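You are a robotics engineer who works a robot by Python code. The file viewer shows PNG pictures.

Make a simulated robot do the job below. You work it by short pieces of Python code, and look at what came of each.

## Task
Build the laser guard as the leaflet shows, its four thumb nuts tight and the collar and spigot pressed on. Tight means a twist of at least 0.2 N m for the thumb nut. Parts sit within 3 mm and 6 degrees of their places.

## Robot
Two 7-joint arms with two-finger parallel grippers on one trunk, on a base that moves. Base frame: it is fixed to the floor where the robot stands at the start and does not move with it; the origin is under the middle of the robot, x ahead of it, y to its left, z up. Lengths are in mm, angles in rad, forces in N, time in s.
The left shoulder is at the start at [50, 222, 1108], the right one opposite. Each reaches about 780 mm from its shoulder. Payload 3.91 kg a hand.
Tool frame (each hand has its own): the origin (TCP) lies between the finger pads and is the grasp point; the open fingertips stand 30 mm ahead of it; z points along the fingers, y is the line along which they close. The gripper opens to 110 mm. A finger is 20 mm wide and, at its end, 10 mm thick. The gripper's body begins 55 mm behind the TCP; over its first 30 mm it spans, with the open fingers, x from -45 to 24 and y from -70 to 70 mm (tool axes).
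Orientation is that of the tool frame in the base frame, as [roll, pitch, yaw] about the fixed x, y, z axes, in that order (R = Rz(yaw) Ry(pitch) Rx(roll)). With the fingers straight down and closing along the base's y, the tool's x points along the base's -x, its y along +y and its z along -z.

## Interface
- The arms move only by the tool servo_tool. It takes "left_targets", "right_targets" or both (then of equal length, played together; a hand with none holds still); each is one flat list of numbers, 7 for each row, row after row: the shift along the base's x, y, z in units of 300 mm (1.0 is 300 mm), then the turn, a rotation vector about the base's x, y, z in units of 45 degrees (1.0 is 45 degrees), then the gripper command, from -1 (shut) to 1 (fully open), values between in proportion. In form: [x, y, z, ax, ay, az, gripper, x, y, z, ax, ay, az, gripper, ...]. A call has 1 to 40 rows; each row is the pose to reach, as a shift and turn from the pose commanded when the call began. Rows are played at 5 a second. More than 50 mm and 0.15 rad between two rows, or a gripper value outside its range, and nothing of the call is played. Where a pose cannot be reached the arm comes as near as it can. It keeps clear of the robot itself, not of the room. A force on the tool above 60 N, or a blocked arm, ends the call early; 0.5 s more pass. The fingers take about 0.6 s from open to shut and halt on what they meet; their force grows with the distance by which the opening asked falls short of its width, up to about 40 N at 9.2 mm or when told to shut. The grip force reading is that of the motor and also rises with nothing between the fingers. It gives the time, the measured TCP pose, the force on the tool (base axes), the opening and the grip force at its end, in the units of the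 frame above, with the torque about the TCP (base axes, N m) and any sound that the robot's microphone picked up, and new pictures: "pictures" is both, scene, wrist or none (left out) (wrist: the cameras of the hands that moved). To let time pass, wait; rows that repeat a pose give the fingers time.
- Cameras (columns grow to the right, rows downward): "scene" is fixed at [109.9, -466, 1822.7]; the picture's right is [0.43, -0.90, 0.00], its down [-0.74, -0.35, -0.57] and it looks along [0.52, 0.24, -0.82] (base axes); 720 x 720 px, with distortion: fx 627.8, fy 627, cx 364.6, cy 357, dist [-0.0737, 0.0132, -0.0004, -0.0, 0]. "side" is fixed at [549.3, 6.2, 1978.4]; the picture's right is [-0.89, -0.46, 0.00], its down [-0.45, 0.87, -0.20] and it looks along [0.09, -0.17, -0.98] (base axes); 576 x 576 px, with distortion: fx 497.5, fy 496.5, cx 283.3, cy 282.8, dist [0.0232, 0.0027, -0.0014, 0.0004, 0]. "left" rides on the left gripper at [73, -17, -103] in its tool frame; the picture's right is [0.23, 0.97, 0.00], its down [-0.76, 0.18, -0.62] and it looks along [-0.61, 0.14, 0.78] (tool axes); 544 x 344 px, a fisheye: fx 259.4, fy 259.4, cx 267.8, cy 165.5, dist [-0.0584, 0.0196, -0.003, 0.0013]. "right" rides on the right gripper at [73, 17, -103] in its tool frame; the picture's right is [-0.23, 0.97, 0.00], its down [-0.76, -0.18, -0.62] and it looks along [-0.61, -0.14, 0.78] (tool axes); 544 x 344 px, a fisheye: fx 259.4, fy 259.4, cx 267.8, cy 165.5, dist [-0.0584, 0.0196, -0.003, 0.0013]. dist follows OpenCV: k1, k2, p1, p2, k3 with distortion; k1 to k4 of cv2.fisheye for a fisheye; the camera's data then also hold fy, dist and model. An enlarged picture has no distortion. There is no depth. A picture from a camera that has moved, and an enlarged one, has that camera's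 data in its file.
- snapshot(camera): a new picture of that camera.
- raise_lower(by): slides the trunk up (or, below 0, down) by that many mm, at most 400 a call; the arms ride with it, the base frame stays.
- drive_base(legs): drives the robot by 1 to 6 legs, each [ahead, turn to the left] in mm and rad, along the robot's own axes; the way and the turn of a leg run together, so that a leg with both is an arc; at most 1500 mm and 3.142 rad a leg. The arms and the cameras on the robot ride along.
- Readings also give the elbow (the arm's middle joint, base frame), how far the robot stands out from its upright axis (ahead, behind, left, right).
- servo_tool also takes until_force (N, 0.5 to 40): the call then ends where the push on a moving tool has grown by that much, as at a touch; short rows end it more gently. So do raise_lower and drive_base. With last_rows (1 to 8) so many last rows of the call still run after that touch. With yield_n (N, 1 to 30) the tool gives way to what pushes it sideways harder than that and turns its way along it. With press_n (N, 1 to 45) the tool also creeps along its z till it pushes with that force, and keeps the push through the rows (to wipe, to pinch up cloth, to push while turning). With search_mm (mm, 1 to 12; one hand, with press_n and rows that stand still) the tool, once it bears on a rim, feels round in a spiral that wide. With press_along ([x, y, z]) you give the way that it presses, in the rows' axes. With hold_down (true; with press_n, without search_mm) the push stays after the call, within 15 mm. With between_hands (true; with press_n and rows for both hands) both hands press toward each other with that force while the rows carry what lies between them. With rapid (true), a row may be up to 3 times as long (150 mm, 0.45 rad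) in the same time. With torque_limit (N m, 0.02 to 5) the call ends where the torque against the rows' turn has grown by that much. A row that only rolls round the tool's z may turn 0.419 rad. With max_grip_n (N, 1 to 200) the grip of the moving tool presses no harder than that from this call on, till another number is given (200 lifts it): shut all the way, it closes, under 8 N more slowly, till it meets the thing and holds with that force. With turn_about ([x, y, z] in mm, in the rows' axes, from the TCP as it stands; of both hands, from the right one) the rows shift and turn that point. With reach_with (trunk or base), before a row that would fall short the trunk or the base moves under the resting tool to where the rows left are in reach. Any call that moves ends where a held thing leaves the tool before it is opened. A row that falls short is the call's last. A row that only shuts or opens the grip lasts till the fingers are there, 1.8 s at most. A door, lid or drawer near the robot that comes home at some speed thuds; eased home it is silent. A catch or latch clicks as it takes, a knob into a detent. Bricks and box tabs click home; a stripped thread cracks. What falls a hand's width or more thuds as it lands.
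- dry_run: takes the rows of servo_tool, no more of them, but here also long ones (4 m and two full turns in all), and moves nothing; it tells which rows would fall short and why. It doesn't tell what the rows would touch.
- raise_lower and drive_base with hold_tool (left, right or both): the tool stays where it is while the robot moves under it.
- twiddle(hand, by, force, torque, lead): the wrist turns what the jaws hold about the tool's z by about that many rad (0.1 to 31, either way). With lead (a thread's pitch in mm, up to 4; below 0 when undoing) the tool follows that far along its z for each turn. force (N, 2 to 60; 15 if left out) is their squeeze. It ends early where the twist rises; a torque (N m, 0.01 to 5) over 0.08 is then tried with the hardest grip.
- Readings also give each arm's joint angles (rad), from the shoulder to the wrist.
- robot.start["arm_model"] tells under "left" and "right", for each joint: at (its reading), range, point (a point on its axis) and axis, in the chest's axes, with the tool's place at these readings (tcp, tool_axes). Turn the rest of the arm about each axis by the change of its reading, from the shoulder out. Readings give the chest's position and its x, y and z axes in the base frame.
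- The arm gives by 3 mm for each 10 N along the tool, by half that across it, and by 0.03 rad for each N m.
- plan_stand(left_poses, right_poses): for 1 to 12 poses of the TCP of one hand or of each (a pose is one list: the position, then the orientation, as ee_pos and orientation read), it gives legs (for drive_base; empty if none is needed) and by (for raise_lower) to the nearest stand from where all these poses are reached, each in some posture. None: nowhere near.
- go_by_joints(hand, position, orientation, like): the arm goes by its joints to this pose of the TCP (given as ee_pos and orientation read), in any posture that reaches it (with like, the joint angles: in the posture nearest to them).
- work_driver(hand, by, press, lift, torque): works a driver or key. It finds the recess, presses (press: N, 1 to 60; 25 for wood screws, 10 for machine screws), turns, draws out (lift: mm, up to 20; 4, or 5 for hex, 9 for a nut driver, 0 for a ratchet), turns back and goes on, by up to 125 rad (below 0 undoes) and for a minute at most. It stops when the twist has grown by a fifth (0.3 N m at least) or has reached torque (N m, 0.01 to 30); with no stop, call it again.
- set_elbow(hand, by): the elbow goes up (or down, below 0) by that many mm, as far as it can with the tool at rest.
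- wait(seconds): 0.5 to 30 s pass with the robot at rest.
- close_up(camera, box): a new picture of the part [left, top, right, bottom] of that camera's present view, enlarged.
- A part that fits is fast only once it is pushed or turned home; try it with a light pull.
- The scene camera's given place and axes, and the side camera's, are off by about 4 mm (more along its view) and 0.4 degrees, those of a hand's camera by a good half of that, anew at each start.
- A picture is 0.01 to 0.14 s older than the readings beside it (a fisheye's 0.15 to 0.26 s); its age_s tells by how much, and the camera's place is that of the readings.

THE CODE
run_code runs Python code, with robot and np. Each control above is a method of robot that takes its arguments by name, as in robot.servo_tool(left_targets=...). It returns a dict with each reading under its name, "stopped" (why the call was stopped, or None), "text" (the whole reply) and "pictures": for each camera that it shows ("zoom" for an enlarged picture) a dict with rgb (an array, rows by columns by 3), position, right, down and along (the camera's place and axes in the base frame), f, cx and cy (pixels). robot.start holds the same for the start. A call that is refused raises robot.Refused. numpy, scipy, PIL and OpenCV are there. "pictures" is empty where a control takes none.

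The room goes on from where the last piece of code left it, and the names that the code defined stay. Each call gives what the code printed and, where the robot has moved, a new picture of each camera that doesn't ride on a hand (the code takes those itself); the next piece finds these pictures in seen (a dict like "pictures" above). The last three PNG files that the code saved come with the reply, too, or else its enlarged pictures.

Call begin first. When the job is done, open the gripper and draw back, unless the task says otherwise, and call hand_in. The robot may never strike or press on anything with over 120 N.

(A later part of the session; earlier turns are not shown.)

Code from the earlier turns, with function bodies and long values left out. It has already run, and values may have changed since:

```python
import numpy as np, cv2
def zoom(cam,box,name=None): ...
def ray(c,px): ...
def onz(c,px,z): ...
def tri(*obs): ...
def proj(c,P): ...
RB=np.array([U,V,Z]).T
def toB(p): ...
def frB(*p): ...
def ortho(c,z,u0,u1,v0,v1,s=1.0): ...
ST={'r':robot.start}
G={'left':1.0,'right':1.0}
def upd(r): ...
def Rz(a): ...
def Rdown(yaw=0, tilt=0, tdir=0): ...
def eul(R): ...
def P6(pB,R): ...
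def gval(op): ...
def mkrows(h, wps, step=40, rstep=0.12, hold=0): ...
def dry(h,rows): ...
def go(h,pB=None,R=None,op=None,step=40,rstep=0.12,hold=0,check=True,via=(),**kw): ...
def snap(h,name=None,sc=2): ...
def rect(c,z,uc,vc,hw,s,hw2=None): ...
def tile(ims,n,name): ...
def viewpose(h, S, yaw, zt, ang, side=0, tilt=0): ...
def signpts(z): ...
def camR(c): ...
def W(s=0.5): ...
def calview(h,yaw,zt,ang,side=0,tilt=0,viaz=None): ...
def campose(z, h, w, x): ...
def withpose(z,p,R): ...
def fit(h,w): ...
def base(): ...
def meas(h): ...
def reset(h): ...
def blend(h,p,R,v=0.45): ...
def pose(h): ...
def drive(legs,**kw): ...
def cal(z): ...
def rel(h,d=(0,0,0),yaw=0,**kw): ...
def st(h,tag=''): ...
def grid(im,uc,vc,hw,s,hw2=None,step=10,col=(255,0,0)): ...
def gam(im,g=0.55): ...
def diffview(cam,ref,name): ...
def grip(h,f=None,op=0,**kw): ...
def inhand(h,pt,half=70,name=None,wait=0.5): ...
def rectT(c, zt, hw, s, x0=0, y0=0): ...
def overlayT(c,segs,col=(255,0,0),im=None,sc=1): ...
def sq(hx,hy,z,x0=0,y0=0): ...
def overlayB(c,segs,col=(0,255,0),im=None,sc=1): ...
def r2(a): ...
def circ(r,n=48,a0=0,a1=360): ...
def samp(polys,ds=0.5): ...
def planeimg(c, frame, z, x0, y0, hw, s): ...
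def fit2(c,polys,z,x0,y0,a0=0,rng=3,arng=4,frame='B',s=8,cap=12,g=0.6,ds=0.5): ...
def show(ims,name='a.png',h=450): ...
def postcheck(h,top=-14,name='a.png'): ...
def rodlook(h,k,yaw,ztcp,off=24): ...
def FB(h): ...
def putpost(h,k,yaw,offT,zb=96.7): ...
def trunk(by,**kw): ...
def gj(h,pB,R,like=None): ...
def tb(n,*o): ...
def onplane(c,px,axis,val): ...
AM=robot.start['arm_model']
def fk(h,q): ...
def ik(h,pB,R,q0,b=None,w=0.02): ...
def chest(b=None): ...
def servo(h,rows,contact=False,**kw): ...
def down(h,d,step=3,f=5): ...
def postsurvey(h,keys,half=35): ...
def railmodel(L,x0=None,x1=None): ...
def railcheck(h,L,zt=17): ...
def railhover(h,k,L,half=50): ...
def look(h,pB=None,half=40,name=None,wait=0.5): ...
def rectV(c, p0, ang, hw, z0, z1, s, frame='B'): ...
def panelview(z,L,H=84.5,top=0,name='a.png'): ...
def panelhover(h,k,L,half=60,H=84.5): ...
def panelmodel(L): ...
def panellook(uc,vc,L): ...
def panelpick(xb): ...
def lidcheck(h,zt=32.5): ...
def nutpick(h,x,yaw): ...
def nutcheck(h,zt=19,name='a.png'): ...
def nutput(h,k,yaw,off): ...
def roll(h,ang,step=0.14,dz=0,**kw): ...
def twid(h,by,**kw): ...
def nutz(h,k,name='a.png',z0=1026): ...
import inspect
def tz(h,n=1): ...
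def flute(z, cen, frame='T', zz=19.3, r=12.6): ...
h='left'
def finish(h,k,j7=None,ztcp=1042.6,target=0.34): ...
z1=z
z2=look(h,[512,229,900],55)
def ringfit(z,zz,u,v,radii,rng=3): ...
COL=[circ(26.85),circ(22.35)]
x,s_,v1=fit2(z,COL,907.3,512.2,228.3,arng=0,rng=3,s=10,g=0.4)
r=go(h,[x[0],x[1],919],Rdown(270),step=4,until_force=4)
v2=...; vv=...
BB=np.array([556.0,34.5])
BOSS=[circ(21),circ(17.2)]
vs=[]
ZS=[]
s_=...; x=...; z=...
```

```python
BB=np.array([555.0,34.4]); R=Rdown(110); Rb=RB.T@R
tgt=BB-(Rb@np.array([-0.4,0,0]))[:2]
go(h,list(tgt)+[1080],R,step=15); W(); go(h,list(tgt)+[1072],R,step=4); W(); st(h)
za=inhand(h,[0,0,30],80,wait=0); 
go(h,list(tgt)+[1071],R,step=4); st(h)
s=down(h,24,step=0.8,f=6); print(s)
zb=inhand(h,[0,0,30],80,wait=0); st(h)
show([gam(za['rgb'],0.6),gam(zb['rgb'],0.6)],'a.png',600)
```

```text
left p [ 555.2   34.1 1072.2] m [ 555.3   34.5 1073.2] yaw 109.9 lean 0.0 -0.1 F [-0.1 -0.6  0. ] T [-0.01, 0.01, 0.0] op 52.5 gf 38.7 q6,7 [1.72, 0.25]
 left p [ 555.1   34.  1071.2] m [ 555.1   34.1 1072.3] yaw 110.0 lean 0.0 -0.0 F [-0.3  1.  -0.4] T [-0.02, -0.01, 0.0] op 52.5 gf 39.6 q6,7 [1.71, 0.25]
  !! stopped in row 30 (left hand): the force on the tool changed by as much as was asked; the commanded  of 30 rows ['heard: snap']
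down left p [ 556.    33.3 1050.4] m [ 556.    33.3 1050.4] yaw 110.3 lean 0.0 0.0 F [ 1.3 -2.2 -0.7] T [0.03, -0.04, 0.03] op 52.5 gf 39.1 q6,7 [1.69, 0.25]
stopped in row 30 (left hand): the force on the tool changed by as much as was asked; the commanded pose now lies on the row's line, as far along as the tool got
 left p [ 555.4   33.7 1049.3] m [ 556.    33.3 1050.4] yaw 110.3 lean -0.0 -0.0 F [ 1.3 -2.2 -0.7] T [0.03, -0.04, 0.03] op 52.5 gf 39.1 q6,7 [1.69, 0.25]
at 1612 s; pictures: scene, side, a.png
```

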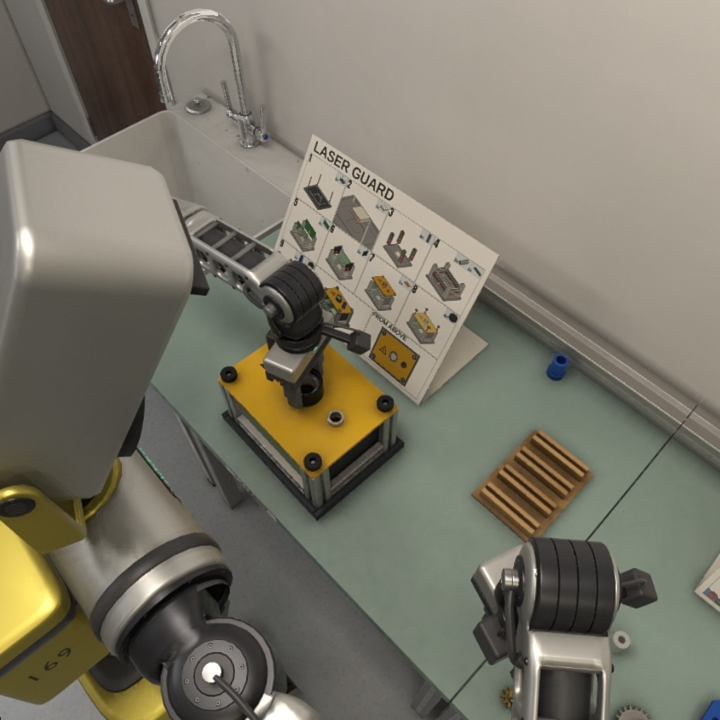

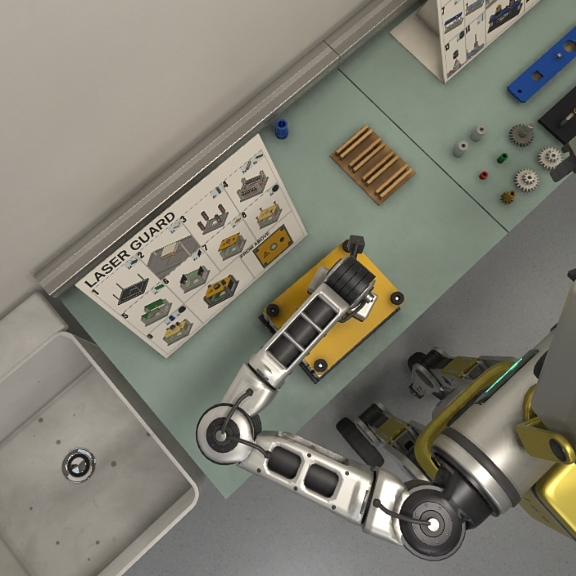

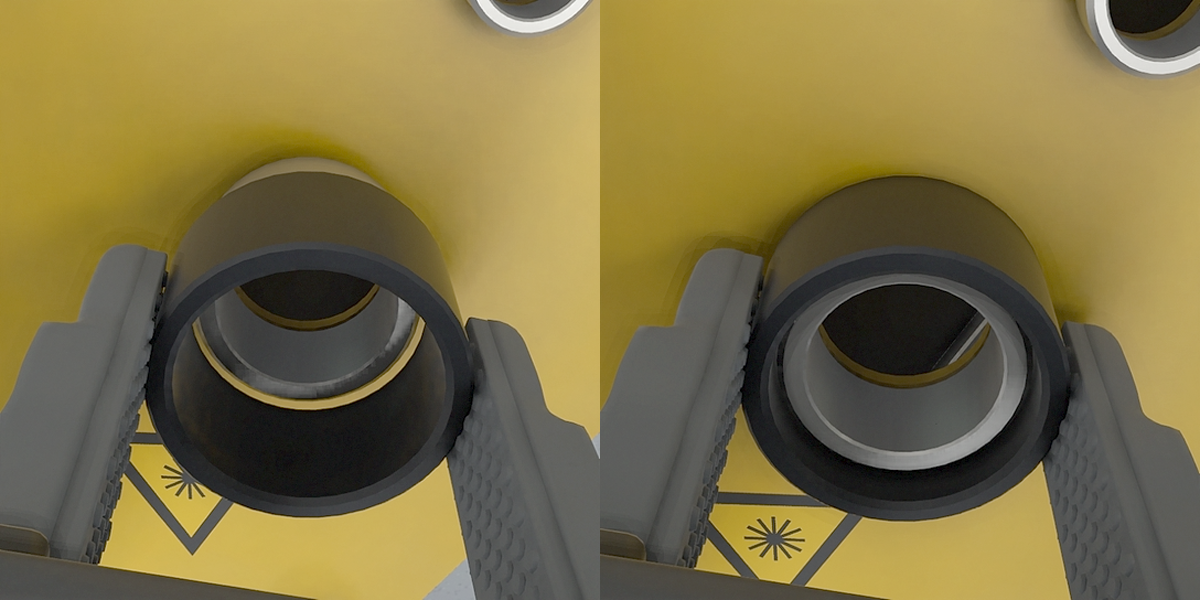

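```python
r=servo(h,[[0,0,0,0,0,0,G[h]]]*8,contact=True,press_n=20); W(); st(h,'pressed')
r=rel(h,[0,0,12],step=0.6,contact=True,until_force=24); W(); st(h,'pull'); print(r['stopped'])
zb=inhand(h,[0,0,30],80,wait=0); show([gam(zb['rgb'],0.6)],'a.png',600)
```

```text
pressed left p [ 556.    33.3 1050.4] m [ 556.    33.3 1050.4] yaw 110.3 lean 0.0 0.0 F [ 1.7 -0.2 18.1] T [0.09, 0.12, -0.01] op 52.5 gf 38.7 q6,7 [1.69, 0.25]
pull left p [ 556.    33.3 1062.4] m [ 557.2   33.  1053.4] yaw 110.3 lean 0.0 0.0 F [-0.6 -0.1  0.1] T [-0.02, 0.05, -0.01] op 52.5 gf 39.1 q6,7 [1.69, 0.25]
None
  (est off by [ -0.    1.3 -10.5] [-0.1  0.1 -0. ] )
at 1619 s; pictures: scene, side, a.png
```

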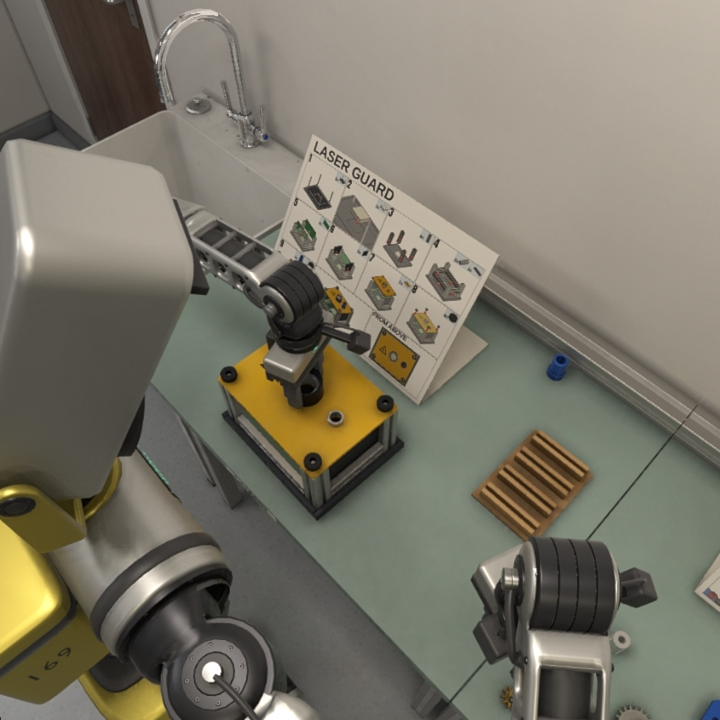

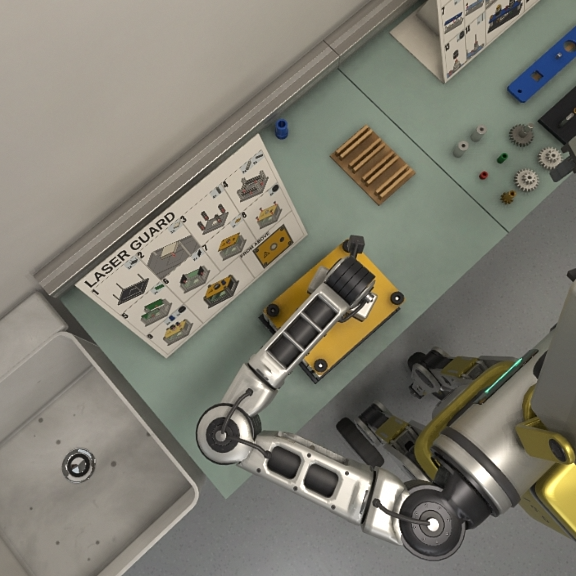

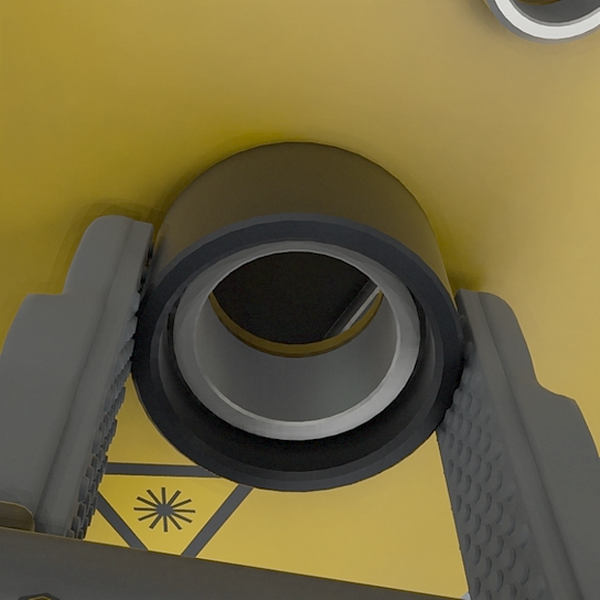

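```python
W(); reset(h); z=inhand(h,[0,0,20],80); st(h)
def depthscan(z,polys,zs,frame='T',c=(0,0)):
    out=[]
    for zz in zs:
        x,s_,v=fit2(z,polys,zz,c[0],c[1],arng=0,rng=3,s=10,g=0.5,frame=frame); out.append((zz,x[:2],s_,v)); print('  ',zz,x[:2],'%.2f'%s_)
    return out
print('collar'); o1=depthscan(z,COL,[10,11,12,13,14])
print('boss'); o2=depthscan(z,BOSS,[18,19,20,21,22,23,24,25,26])
show([max(o1,key=lambda o:o[2])[3],max(o2,key=lambda o:o[2])[3]],'a.png',600)
```

```text
left p [ 555.3   33.7 1054.3] m [ 556.5   34.1 1054.1] yaw 110.3 lean -0.1 -0.0 F [ 0.3  0.4 -0.1] T [-0.04, 0.02, 0.02] op 52.5 gf 39.2 q6,7 [1.69, 0.25]
collar
   10 [ 0.4 -0.4] 1.26
   11 [-0.2 -0.3] 1.56
   12 [-0.7 -0. ] 1.26
   13 [-2.2  0.2] 1.29
   14 [-2.7  0.3] 1.09
boss
   18 [ 3.  -1.5] 1.03
   19 [ 2.2 -1.3] 1.10
   20 [ 1.6 -1. ] 1.20
   21 [ 0.6 -0.6] 1.24
   22 [-0.1 -0.3] 1.32
   23 [-0.6  0.1] 1.52
   24 [-1.1  0.2] 1.47
   25 [-1.6  0.5] 1.16
   26 [-2.1  0.8] 1.04
at 1620 s; pictures: scene, side, a.png
```

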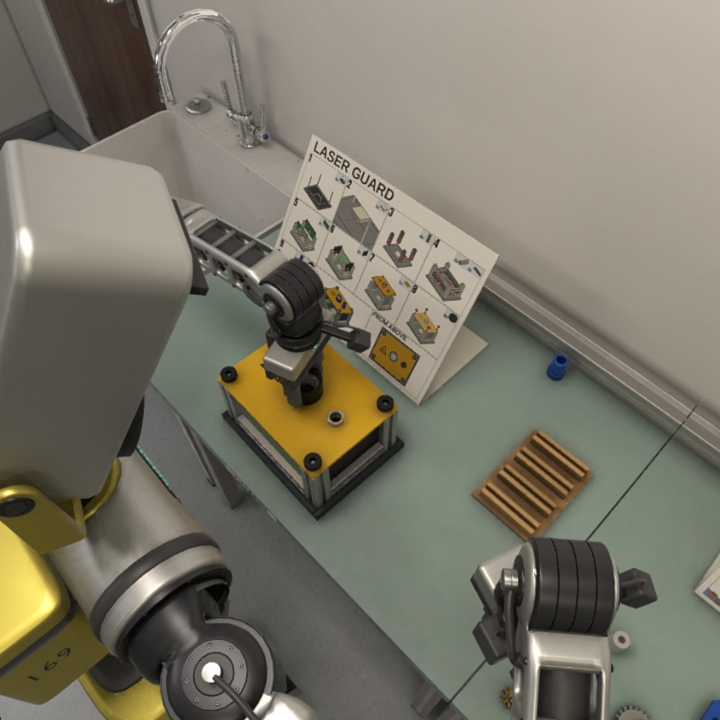

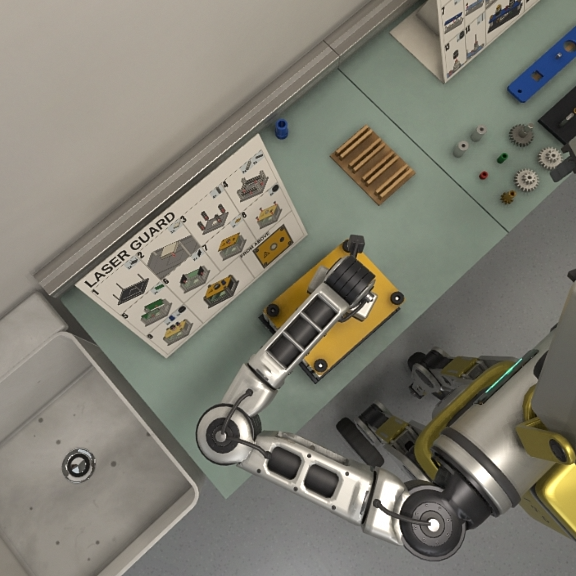

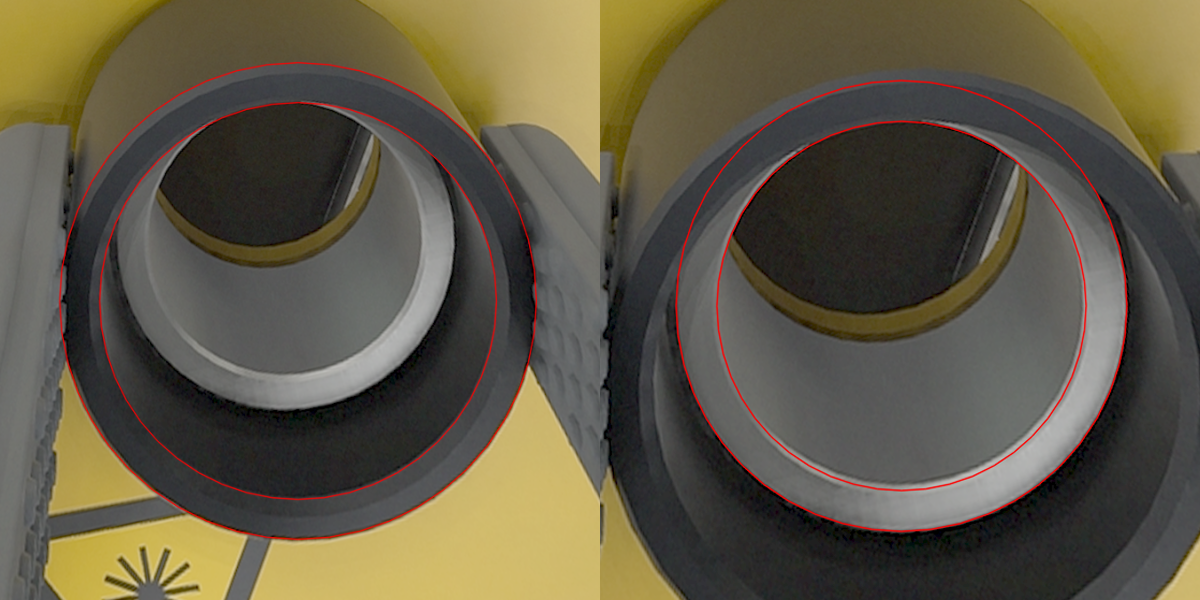

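```python
def stepz(h,dz,n,fmax=None,fmin=None):
    for i in range(n):
        r=servo(h,[[0,0,dz/300,0,0,0,G[h]]]*3,contact=True)
        f=RB.T@np.array(r.get(h+'_mean force',r[h+'_ft_force']))
        print('  %2d z %.1f F'%(i,r[h+'_ee_pos'][2]),f)
        if fmax is not None and f[2]>fmax: break
        if fmin is not None and f[2]<fmin: break
stepz(h,-1.0,22,fmax=22)
z=inhand(h,[0,0,20],80); show([gam(z['rgb'],0.6)],'a.png',600)
print('boss'); o2=depthscan(z,BOSS,[17,18,19,20,21,22])
```

```text
0 z 1057.1 F [-0.2 -0.  -0.3]
   1 z 1055.3 F [ 0.1 -0.3 -0.2]
   2 z 1053.7 F [-0.2  0.4 -0.3]
   3 z 1053.7 F [ 0.2  0.1 -0.2]
   4 z 1052.0 F [-0.5 -0.1 -0.8]
   5 z 1050.6 F [-0.3 -0.1 -0.4]
  !!  of 3 rows ['heard: snap']
   6 z 1050.8 F [-0.2 -0.8  2.4]
   7 z 1050.8 F [ 1.2 -1.2  4.8]
   8 z 1050.8 F [ 1.6 -1.   6.7]
   9 z 1050.8 F [ 1.2 -1.   9.1]
  10 z 1050.7 F [ 0.7 -0.5 10.7]
  11 z 1050.7 F [ 0.5 -0.8 13.4]
  12 z 1050.7 F [ 0.8 -0.5 15. ]
  13 z 1050.7 F [ 1.2 -0.1 17.5]
  14 z 1050.7 F [ 0.5  0.2 19.6]
  15 z 1050.7 F [ 0.6  1.1 21.6]
  16 z 1050.7 F [ 0.1  1.1 23.9]
  (est off by [-0.4  1.  11. ] [-0.2 -0.1  0.1] )
boss
   17 [ 0.5 -1. ] 1.26
   18 [-0.2 -0.6] 1.48
   19 [-0.8 -0.2] 1.56
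   20 [-1.2 -0.1] 1.69
   21 [-1.7  0. ] 1.38
   22 [-3.3  0.4] 1.13
at 1633 s; pictures: scene, side, a.png
```

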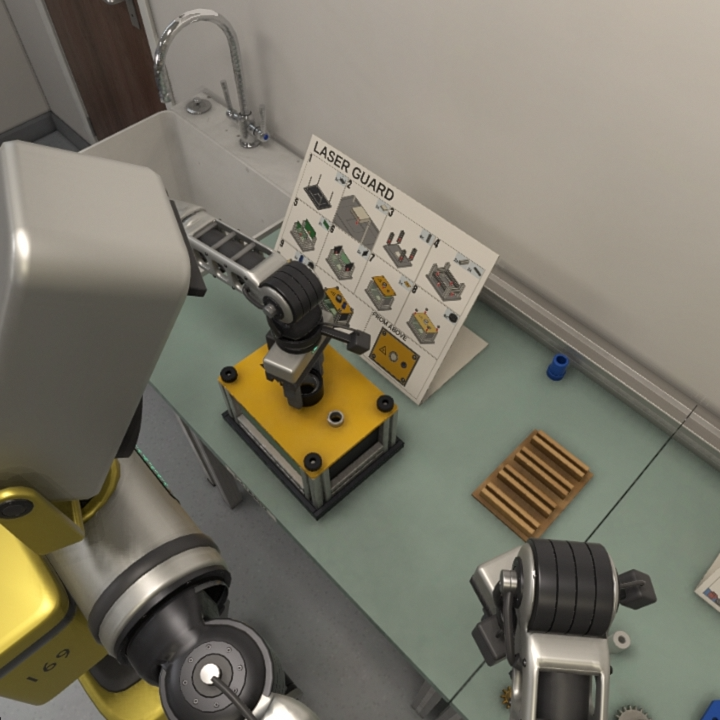

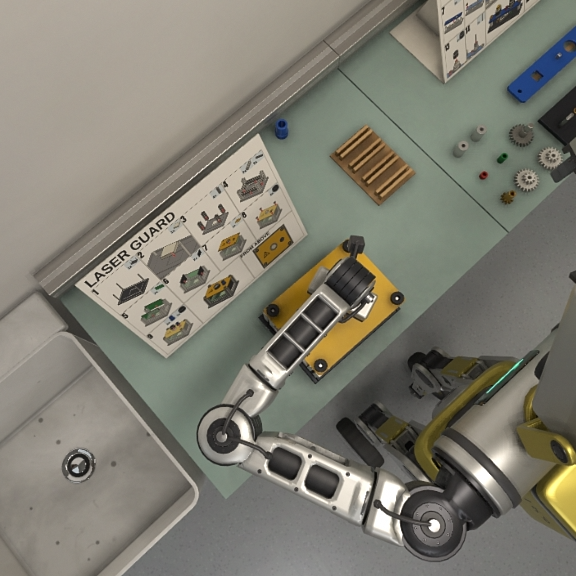

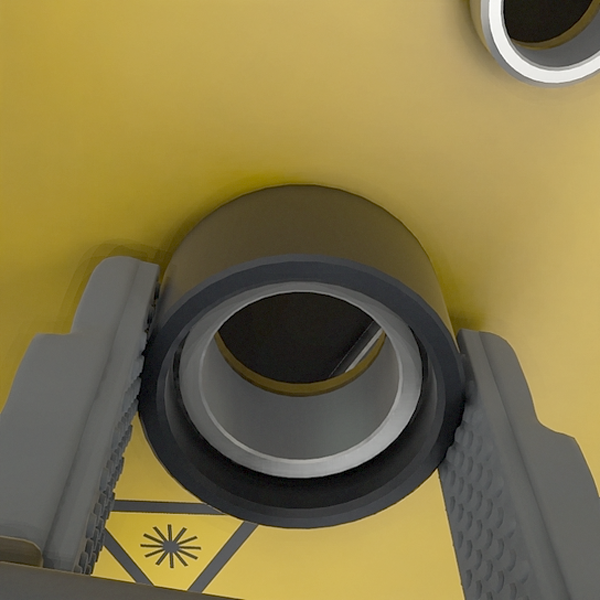

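```python
stepz(h,1.0,16,fmin=-2.5)
print([W(0.5)[h+'_ee_pos'][2] for _ in range(2)], ST['r'][h+'_mean force'])
reset(h); z=inhand(h,[0,0,20],80); show([gam(z['rgb'],0.6)],'a.png',600)
print('boss'); o2=depthscan(z,BOSS,[18,19,20,21])
```

```text
0 z 1050.7 F [ 1.   0.7 21.4]
   1 z 1050.7 F [ 0.3  0.7 19.6]
   2 z 1050.7 F [ 1.   0.2 16.5]
   3 z 1050.7 F [ 0.9  0.3 14.6]
   4 z 1050.6 F [ 1.2 -0.1 12.8]
   5 z 1050.6 F [ 0.9 -0.8 10.7]
   6 z 1050.6 F [ 0.9 -0.9  8.1]
   7 z 1050.6 F [ 1.  -0.6  5.9]
   8 z 1050.6 F [ 0.7 -1.3  3.5]
   9 z 1050.6 F [ 1.6 -2.   2. ]
  10 z 1050.6 F [ 2.  -2.8 -0.1]
  11 z 1050.6 F [ 1.9 -2.6 -1.9]
  12 z 1050.6 F [ 2.  -2.9 -4.1]
[1050.6, 1050.6] [0.9, -3.86, -4.21]
boss
   18 [-0.2 -0.6] 1.44
   19 [-0.7 -0.2] 1.56
   20 [-1.2 -0.1] 1.64
   21 [-1.7  0.1] 1.32
at 1644 s; pictures: scene, side, a.png
```

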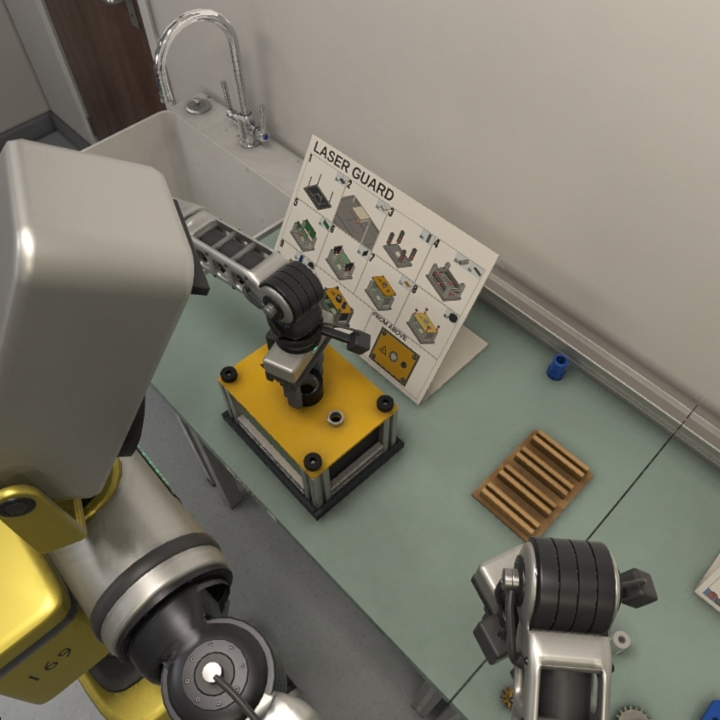

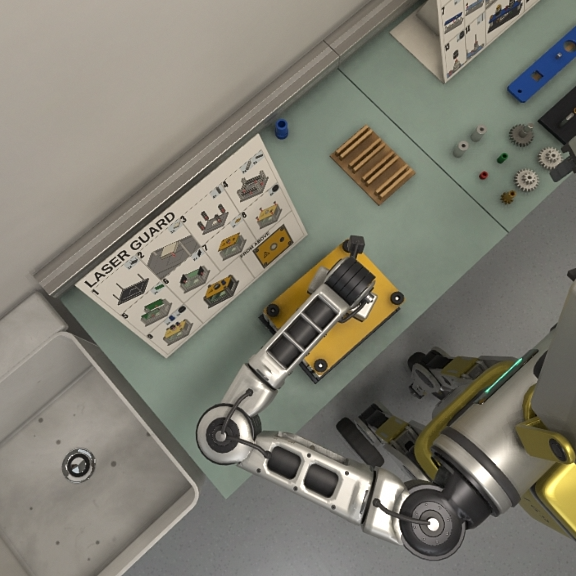

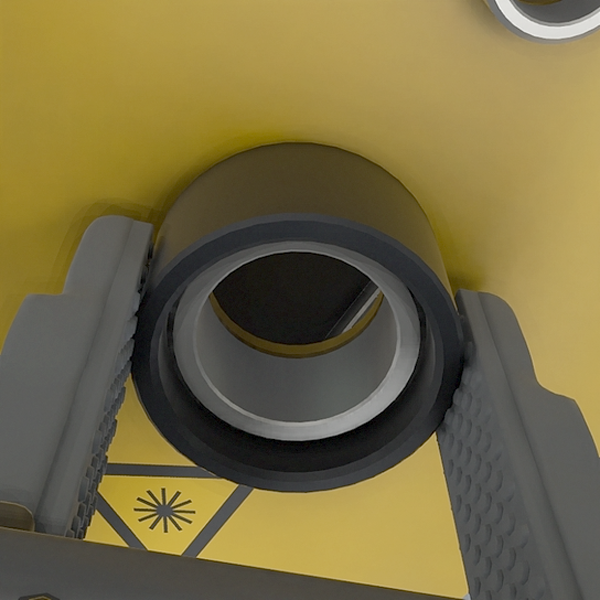

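```python
stepz(h,-2.0,3)
stepz(h,1.5,2)
grip(h,op=70); W(); reset(h); st(h)
go(h,[555,34.4,1095],None,step=8); 
SB=np.array([555.0,-33.6])
R=Rdown(110); xb=(RB.T@R)[:2,0]
go(h,list(SB-45*xb)+[1095],R,step=20)
z=look(h,list(SB)+[1019],35); zf=look(h,None,name='b.png',wait=0)
zsb=z
im=planeimg(z,'B',1020,SB[0],SB[1],20,20)[::-1,::-1]
show([gam(z['rgb'],0.7),gam(np.ascontiguousarray(im),0.7)],'a.png',700)
```

```text
0 z 1050.6 F [ 2.  -2.2 -1.6]
   1 z 1050.6 F [ 1.7 -2.3  4. ]
   2 z 1050.6 F [ 1.7 -1.7  7.4]
   0 z 1050.6 F [ 1.5 -1.4  4.1]
   1 z 1050.6 F [ 1.5 -1.9  2.7]
 left p [ 556.    33.9 1050.9] m [ 556.    33.9 1050.9] yaw 110.2 lean 0.1 -0.1 F [0.4 1.  0.2] T [0.02, -0.01, 0.02] op 70.6 gf 0.0 q6,7 [1.69, 0.25]
at 1651 s; pictures: scene, side, b.png, a.png
```

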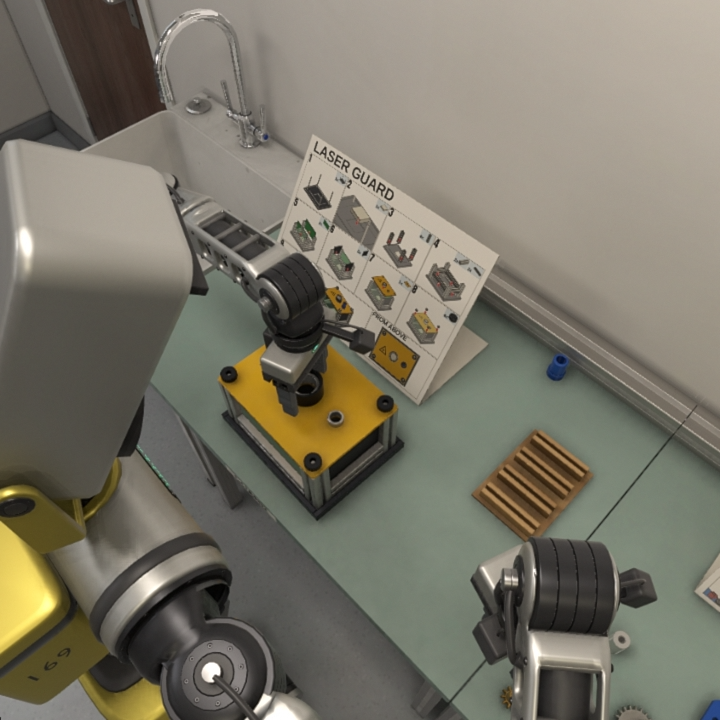

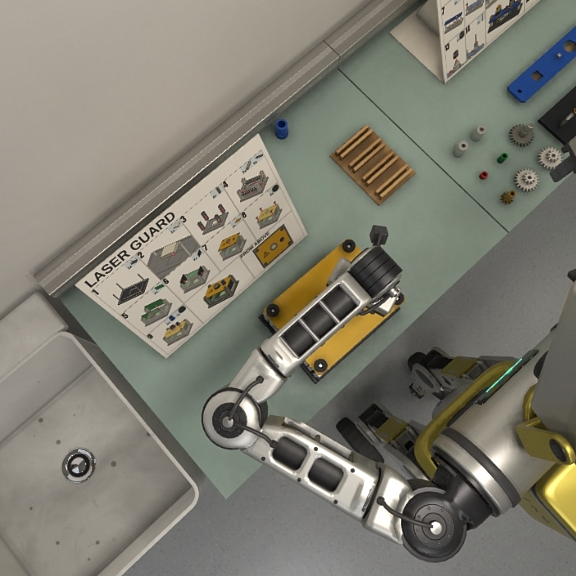

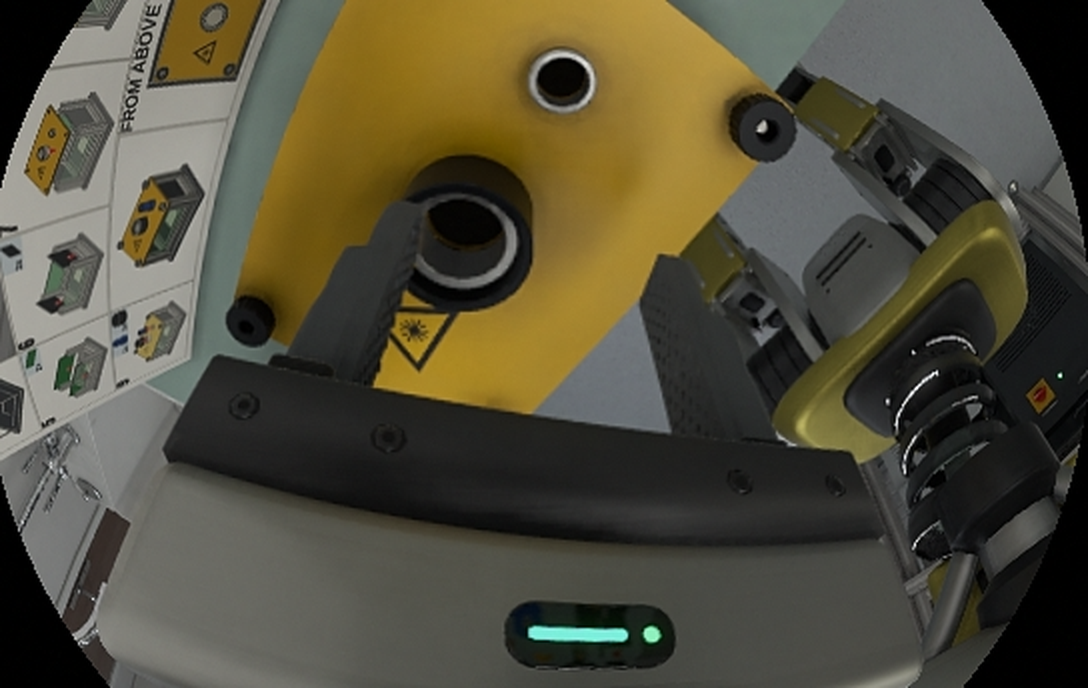

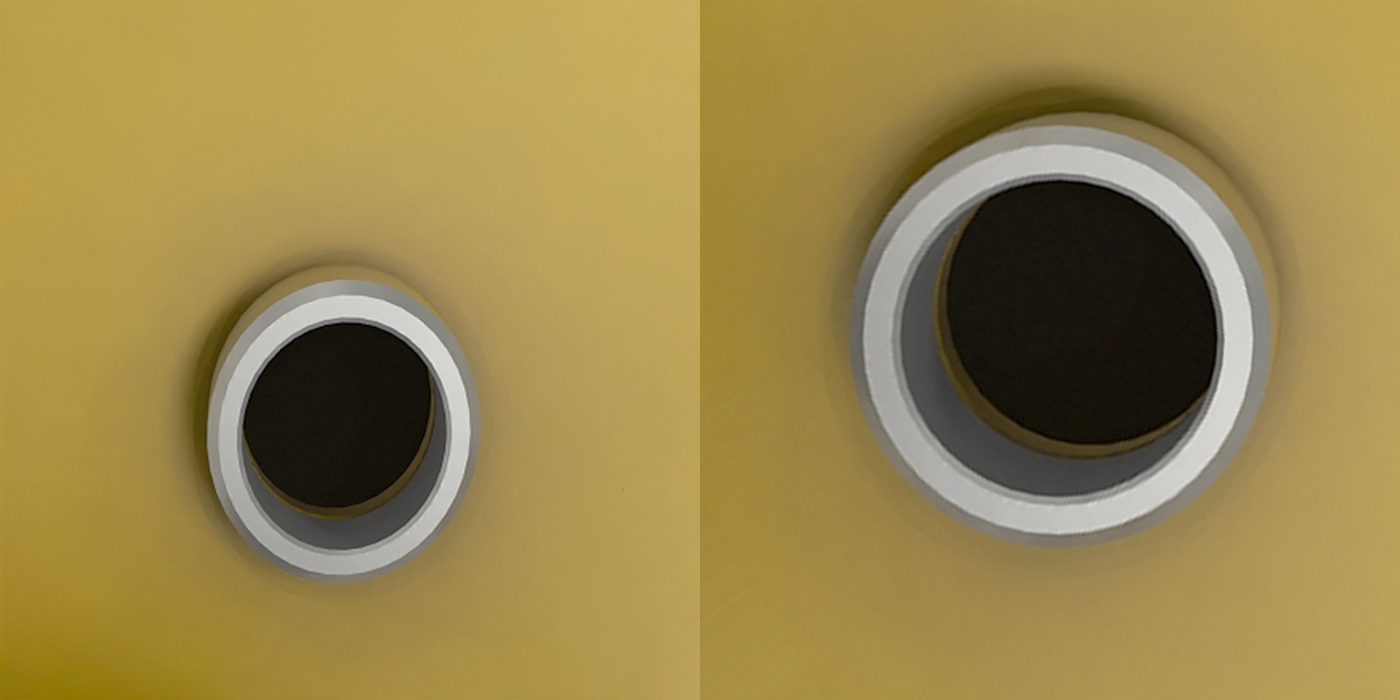

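```python
R=Rdown(190); xb=(RB.T@R)[:2,0]
go(h,list(SB-10*xb)+[1090],R,step=20)
z=look(h,list(SB)+[1020],35)
for zz in (1018,1020,1022,1024,1026):
    o=[]
    for zc_ in (zsb,z):
        k=(zsb['position'][2]-zz)/(zsb['position'][2]-1020)
        x,s_,v=fit2(zc_,[circ(11.17*k),circ(9.43*k)],zz,555.5,-34,arng=0,rng=4,s=14); o.append((x[:2],round(s_,2)))
    print(zz,o,k)
go(h,[540,100,1130],Rdown(180),step=35)
go(h,[490,300,1130],Rdown(170),op=46,step=35); st(h)
reset('right'); st('right'); base()
print(ST['r']['right_joint angles'])
zs=zoom('scene',[528,338,588,398],'a.png'); zs2=zoom('side',[252,100,312,160],'b.png')
```

```text
1018 [(array([555.3, -33.8]), 2.12), (array([554.7, -34.4]), 1.53)] 1.0112135262432127
1020 [(array([555.6, -34.1]), 2.13), (array([555.4, -34. ]), 1.53)] 1.0
1022 [(array([555.9, -34.3]), 2.13), (array([556.1, -33.7]), 1.52)] 0.9887864737567873
1024 [(array([556.2, -34.6]), 2.13), (array([556.8, -33.3]), 1.52)] 0.9775729475135746
1026 [(array([556.5, -34.9]), 2.14), (array([557.5, -33. ]), 1.52)] 0.9663594212703618
 left p [ 490.2  300.3 1130.2] m [ 490.5  300.7 1130.6] yaw 169.9 lean 0.0 -0.0 F [ 0.9  0.1 -0.7] T [0.02, -0.0, 0.02] op 46.4 gf 0.0 q6,7 [1.82, 0.59]
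 right p [ 457.3 -404.6 1189.9] m [ 457.3 -404.6 1189.9] yaw 161.5 lean 0.2 -0.0 F [-0.6  0.3  0.2] T [0.01, 0.02, 0.0] op 43.9 gf 0.0 q6,7 [2.01, 1.04]
base [192.4 -41.6] hd -0.1 chest z 1239.7 out [400.0, 293.0, 582.0, 583.0]
[1.595, 1.592, -1.026, 2.232, -1.201, 2.009, 1.045]
at 1658 s; pictures: scene, side, a.png, b.png
```

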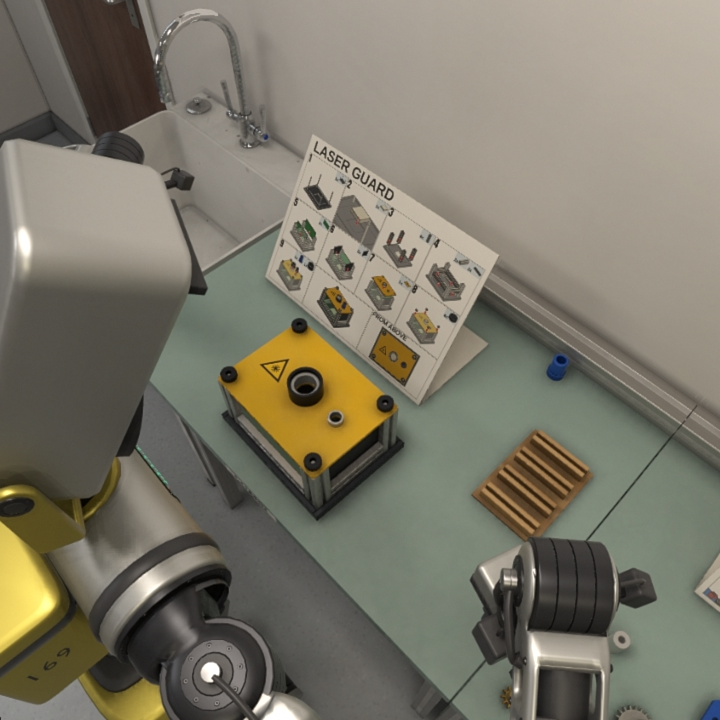

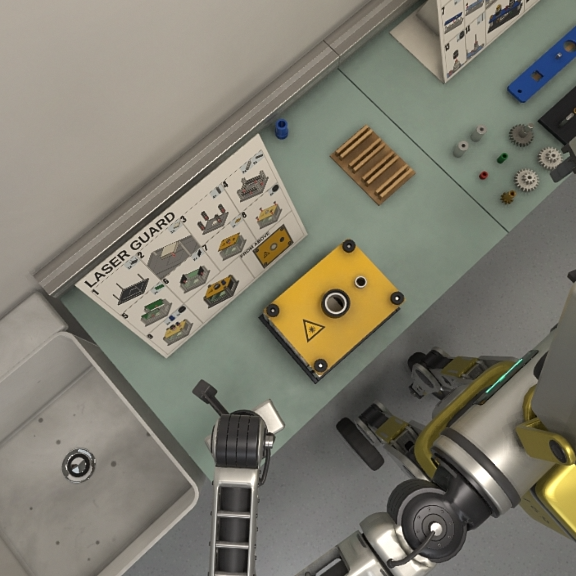

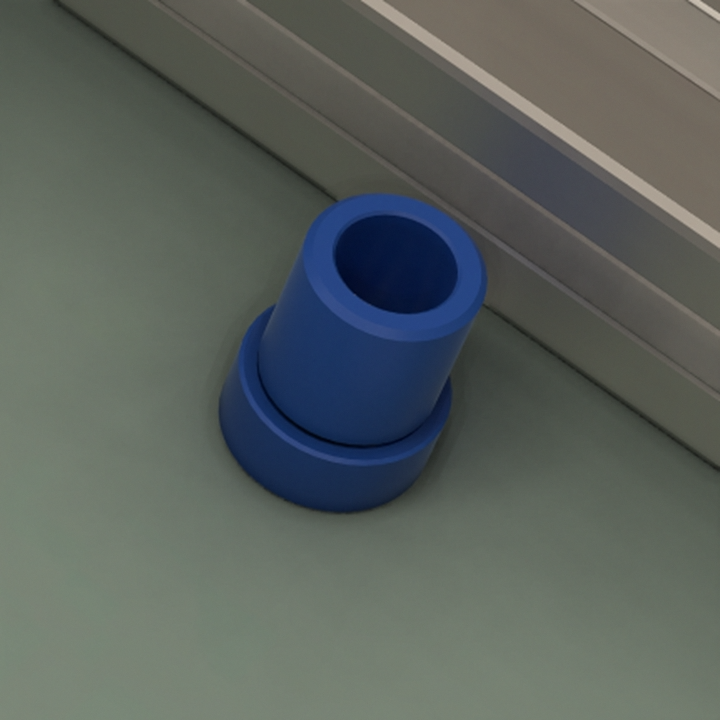

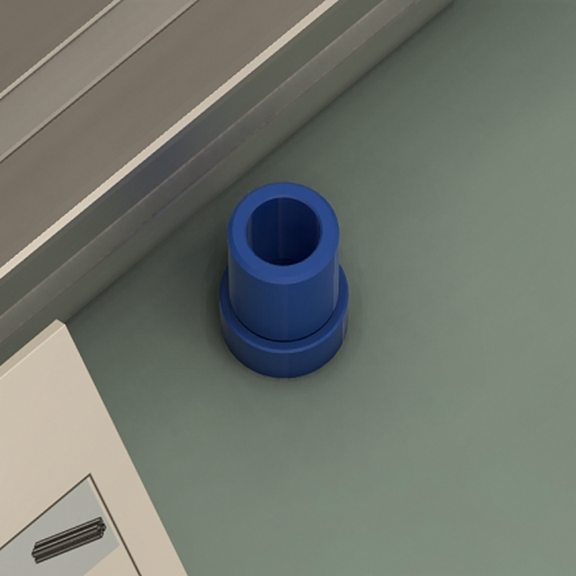

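```python
SB=np.array([555.6,-34.0]); ZSB=1020.3
ptop=tri([zs,zs2],[(396,263),(284,231)]) if len(inspect.signature(tri).parameters)==2 else None
print(ptop)
q0=np.array([1.2,0.7,-1.1,1.5,-1.7,1.5,0.8])
for hd in (10,20,30,40):
    for tilt in (20,30,40):
        R=Rdown(180,tilt,0)
        q,e,el,wr=ik('right',[955,-171,928],R,q0,b=(192,-41,np.radians(hd),1240)); print(hd,tilt,np.round(q,2),'%.2f'%e,el,wr,np.round(RB.T@R[:,2],2))
```

```text
None
10 20 [ 1.3 -0.1 -1.6  0.1 -1.7  0.8  0.3] 6.42 [ 530.1 -222.7 1171. ] [ 808.2 -183.8 1104.2] [ 0.3 -0.  -0.9]
10 30 [ 1.3 -0.1 -1.6  0.1 -1.8  0.7  0.3] 4.56 [ 528.1 -221.3 1164. ] [ 804.3 -180.9 1090.5] [ 0.5  0.  -0.9]
10 40 [ 1.3 -0.1 -1.4  0.1 -2.   0.6  0.4] 2.94 [ 525.4 -219.8 1155.2] [ 799.  -178.1 1073.2] [ 0.6  0.  -0.8]
20 20 [ 1.3 -0.1 -1.6  0.1 -1.7  0.8  0.3] 6.37 [ 530.7 -222.6 1171. ] [ 808.9 -183.7 1104.2] [ 0.3 -0.  -0.9]
20 30 [ 1.3 -0.1 -1.6  0.1 -1.8  0.7  0.3] 4.50 [ 528.8 -221.1 1164. ] [ 805.  -180.8 1090.5] [ 0.5  0.  -0.9]
20 40 [ 1.3 -0.1 -1.4  0.1 -2.   0.6  0.4] 2.88 [ 526.1 -219.7 1155.2] [ 799.7 -177.9 1073.2] [ 0.6  0.  -0.8]
30 20 [ 1.3 -0.1 -1.6  0.1 -1.6  0.8  0.3] 6.31 [ 531.4 -222.5 1171. ] [ 809.5 -183.6 1104.2] [ 0.3 -0.  -0.9]
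30 30 [ 1.3 -0.1 -1.6  0.1 -1.8  0.7  0.3] 4.45 [ 529.4 -221.  1164. ] [ 805.7 -180.7 1090.5] [ 0.5  0.  -0.9]
30 40 [ 1.3 -0.1 -1.5  0.1 -2.   0.6  0.4] 2.82 [ 526.7 -219.5 1155.2] [ 800.3 -177.8 1073.2] [ 0.6  0.  -0.8]
40 20 [ 1.3 -0.1 -1.6  0.1 -1.6  0.8  0.3] 6.25 [ 532.1 -222.3 1171. ] [ 810.2 -183.5 1104.3] [ 0.3 -0.  -0.9]
40 30 [ 1.3 -0.1 -1.6  0.1 -1.8  0.7  0.3] 4.39 [ 530.1 -220.9 1164. ] [ 806.4 -180.6 1090.5] [ 0.5  0.  -0.9]
40 40 [ 1.3 -0.1 -1.5  0.1 -2.   0.6  0.4] 2.76 [ 527.4 -219.4 1155.2] [ 801.  -177.7 1073.2] [ 0.6  0.  -0.8]
at 1658 s; pictures: none, as the robot has not moved
```

```python
p,e=tri((zs,(396,263)),(zs2,(284,231))); print(toB(p),e)
for hd in (20,30,40):
  for cz in (1240,1200):
    for tilt in (25,35):
        R=Rdown(180,tilt,0)
        q,e,el,wr=ik('right',[955,-171,925],R,q0,b=(192,-41,hd,cz)); print(hd,cz,tilt,np.round(q,2),'%.2f'%e,el,wr)
for hd in (0,20,30):
  for yaw,td in ((180,0),(225,45),(270,90)):
    q,e,el,wr=ik('right',[555.6,-34,1055],Rdown(yaw,30,td),np.array([1.3,0.8,-1.1,2.0,-1.7,1.5,0.8]),b=(192,-41,hd,1240)); print('place',hd,yaw,np.round(q,2),'%.2f'%e,el,wr)
print(AM['right']['range'])
```

```text
[ 954.4 -171.   920. ] [0.44, 0.44]
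20 1240 25 [ 1.3  0.4 -1.3  0.4 -2.   1.   0.4] 0.00 [ 601.9 -242.6 1159.2] [ 874.6 -171.1 1097.2]
20 1240 35 [ 1.2  0.6 -1.3  0.8 -2.2  0.8  0.7] 0.00 [ 591.5 -291.3 1144.6] [ 846.  -171.1 1080.6]
20 1200 25 [ 1.3  0.5 -1.3  0.6 -2.   1.1  0.5] 0.00 [ 604.1 -264.8 1134. ] [ 874.6 -171.1 1097.2]
20 1200 35 [ 1.2  0.6 -1.3  0.9 -2.2  0.9  0.7] 0.00 [ 593.1 -304.7 1119.7] [ 846.  -171.1 1080.6]
30 1240 25 [ 1.1  0.8 -1.2  0.9 -2.   1.   0.6] 0.00 [ 619.3 -293.  1154.2] [ 874.7 -171.1 1097.2]
30 1240 35 [ 1.   0.9 -1.2  1.1 -2.3  0.9  0.8] 0.00 [ 607.4 -319.2 1147.4] [ 846.  -171.1 1080.6]
30 1200 25 [ 1.2  0.9 -1.2  0.9 -2.   1.1  0.6] 0.00 [ 620.1 -303.5 1129.2] [ 874.7 -171.1 1097.2]
30 1200 35 [ 1.1  1.  -1.2  1.1 -2.2  1.   0.8] 0.00 [ 607.9 -329.  1122.2] [ 846.  -171.1 1080.6]
40 1240 25 [ 1.   1.2 -1.2  1.1 -2.   1.   0.7] 0.00 [ 632.3 -309.5 1170.8] [ 874.7 -171.1 1097.2]
40 1240 35 [ 0.9  1.2 -1.2  1.2 -2.2  0.8  1. ] 0.00 [ 622.5 -328.5 1173.4] [ 846.  -171.1 1080.6]
40 1200 25 [ 1.   1.2 -1.2  1.2 -2.   1.1  0.7] 0.00 [ 631.1 -318.4 1145. ] [ 874.7 -171.1 1097.2]
40 1200 35 [ 1.   1.3 -1.2  1.3 -2.2  0.9  0.9] 0.00 [ 620.4 -337.8 1148.6] [ 846.  -171.1 1080.6]
place 0 180 [ 1.3  0.2 -1.4  2.1 -2.3  1.9  1.7] 0.00 [ 524.8 -308.4 1156.7] [ 460.6  -34.1 1219.6]
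place 0 225 [ 1.2  0.5 -1.3  2.2 -2.2  1.5  0.9] 0.00 [ 502.4 -382.8 1157.2] [ 488.5 -101.3 1219.5]
place 0 270 [ 1.2  0.6 -1.2  2.  -1.7  1.3 -0.2] 0.00 [ 490.5 -401.6 1150. ] [ 555.7 -129.1 1219.5]
place 20 180 [ 1.3  0.6 -1.4  2.4 -2.2  2.   2. ] 0.00 [ 601.4 -281.6 1172.6] [ 460.6  -34.  1219.6]
place 20 225 [ 1.3  0.9 -1.4  2.5 -2.2  1.5  1.1] 0.05 [ 572.1 -375.9 1191.5] [ 489.  -100.8 1219.7]
place 20 270 [ 1.1  1.  -1.1  2.4 -1.7  1.2  0. ] 0.00 [ 542.6 -413.8 1174. ] [ 555.7 -129.1 1219.5]
place 30 180 [ 2.5  0.1 -2.6  2.5 -1.8  0.8  2.6] 0.73 [ 519.3 -148.5 1475.5] [ 465.4  -25.3 1220.1]
place 30 225 [ 2.4  0.8 -2.6  2.5 -2.   0.8  1.5] 3.12 [ 583.2 -304.5 1393.9] [ 521.7  -77.4 1226.7]
place 30 270 [ 1.1  1.4 -1.2  2.5 -1.7  1.1  0.1] 0.00 [ 556.9 -417.6 1209.4] [ 555.7 -129.1 1219.5]
[[-1.15192, 2.96706], [-0.40143, 2.56563], [-2.56563, 2.56563], [0.03491, 2.51327], [-2.86234, 2.86234], [-2.00713, 2.00713], [-3.00197, 3.00197]]
at 1658 s; pictures: none, as the robot has not moved
```

```python
h='right'
go(h,[480,-400,1130],Rdown(165),step=25); st(h)
drive([[0,np.radians(26)]],until_force=15); st('right'); st('left')
RS=Rdown(180,30,0); zt_=RB.T@RS[:,2]
P0=np.array([954.4,-171,908.0]); T0=P0-22*zt_
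go(h,[700,-215,1100],Rdown(180,15,0),op=46,step=30)
go(h,T0-90*zt_,RS,step=25); st(h)
zf=look(h,None,name='b.png')
z=look(h,[954.4,-171,905],45,wait=0); show([gam(z['rgb'],0.7)],'a.png',700); zA=z
```

```text
right p [ 480.1 -400.6 1131. ] m [ 480.2 -401.1 1131.8] yaw 164.9 lean -0.0 -0.0 F [0.1 0.  0. ] T [-0.01, -0.03, -0.02] op 43.9 gf 0.0 q6,7 [1.82, 0.95]
base [190.4 -42.6] hd 25.6 chest z 1239.7 out [400.0, 293.0, 582.0, 583.0]
 right p [ 606.7 -240.2 1130.8] m [ 606.7 -240.2 1130.8] yaw -169.4 lean -0.1 0.0 F [0.9 0.  0.3] T [-0.05, -0.02, 0.02] op 43.9 gf 0.0 q6,7 [1.82, 0.95]
 left p [ 313.4  394.4 1130.3] m [ 313.4  394.4 1130.3] yaw -164.2 lean -0.2 0.2 F [ 0.7 -0.4 -0.5] T [-0.02, 0.0, -0.03] op 46.4 gf 0.1 q6,7 [1.82, 0.59]
 right p [ 898.6 -170.8 1005.5] m [ 898.8 -170.6 1006.1] yaw -179.9 lean 30.0 0.0 F [-0.4 -0.1 -0.4] T [-0.02, -0.03, 0.01] op 46.0 gf 0.0 q6,7 [1.17, 0.89]
at 1668 s; pictures: scene, side, b.png, a.png
```

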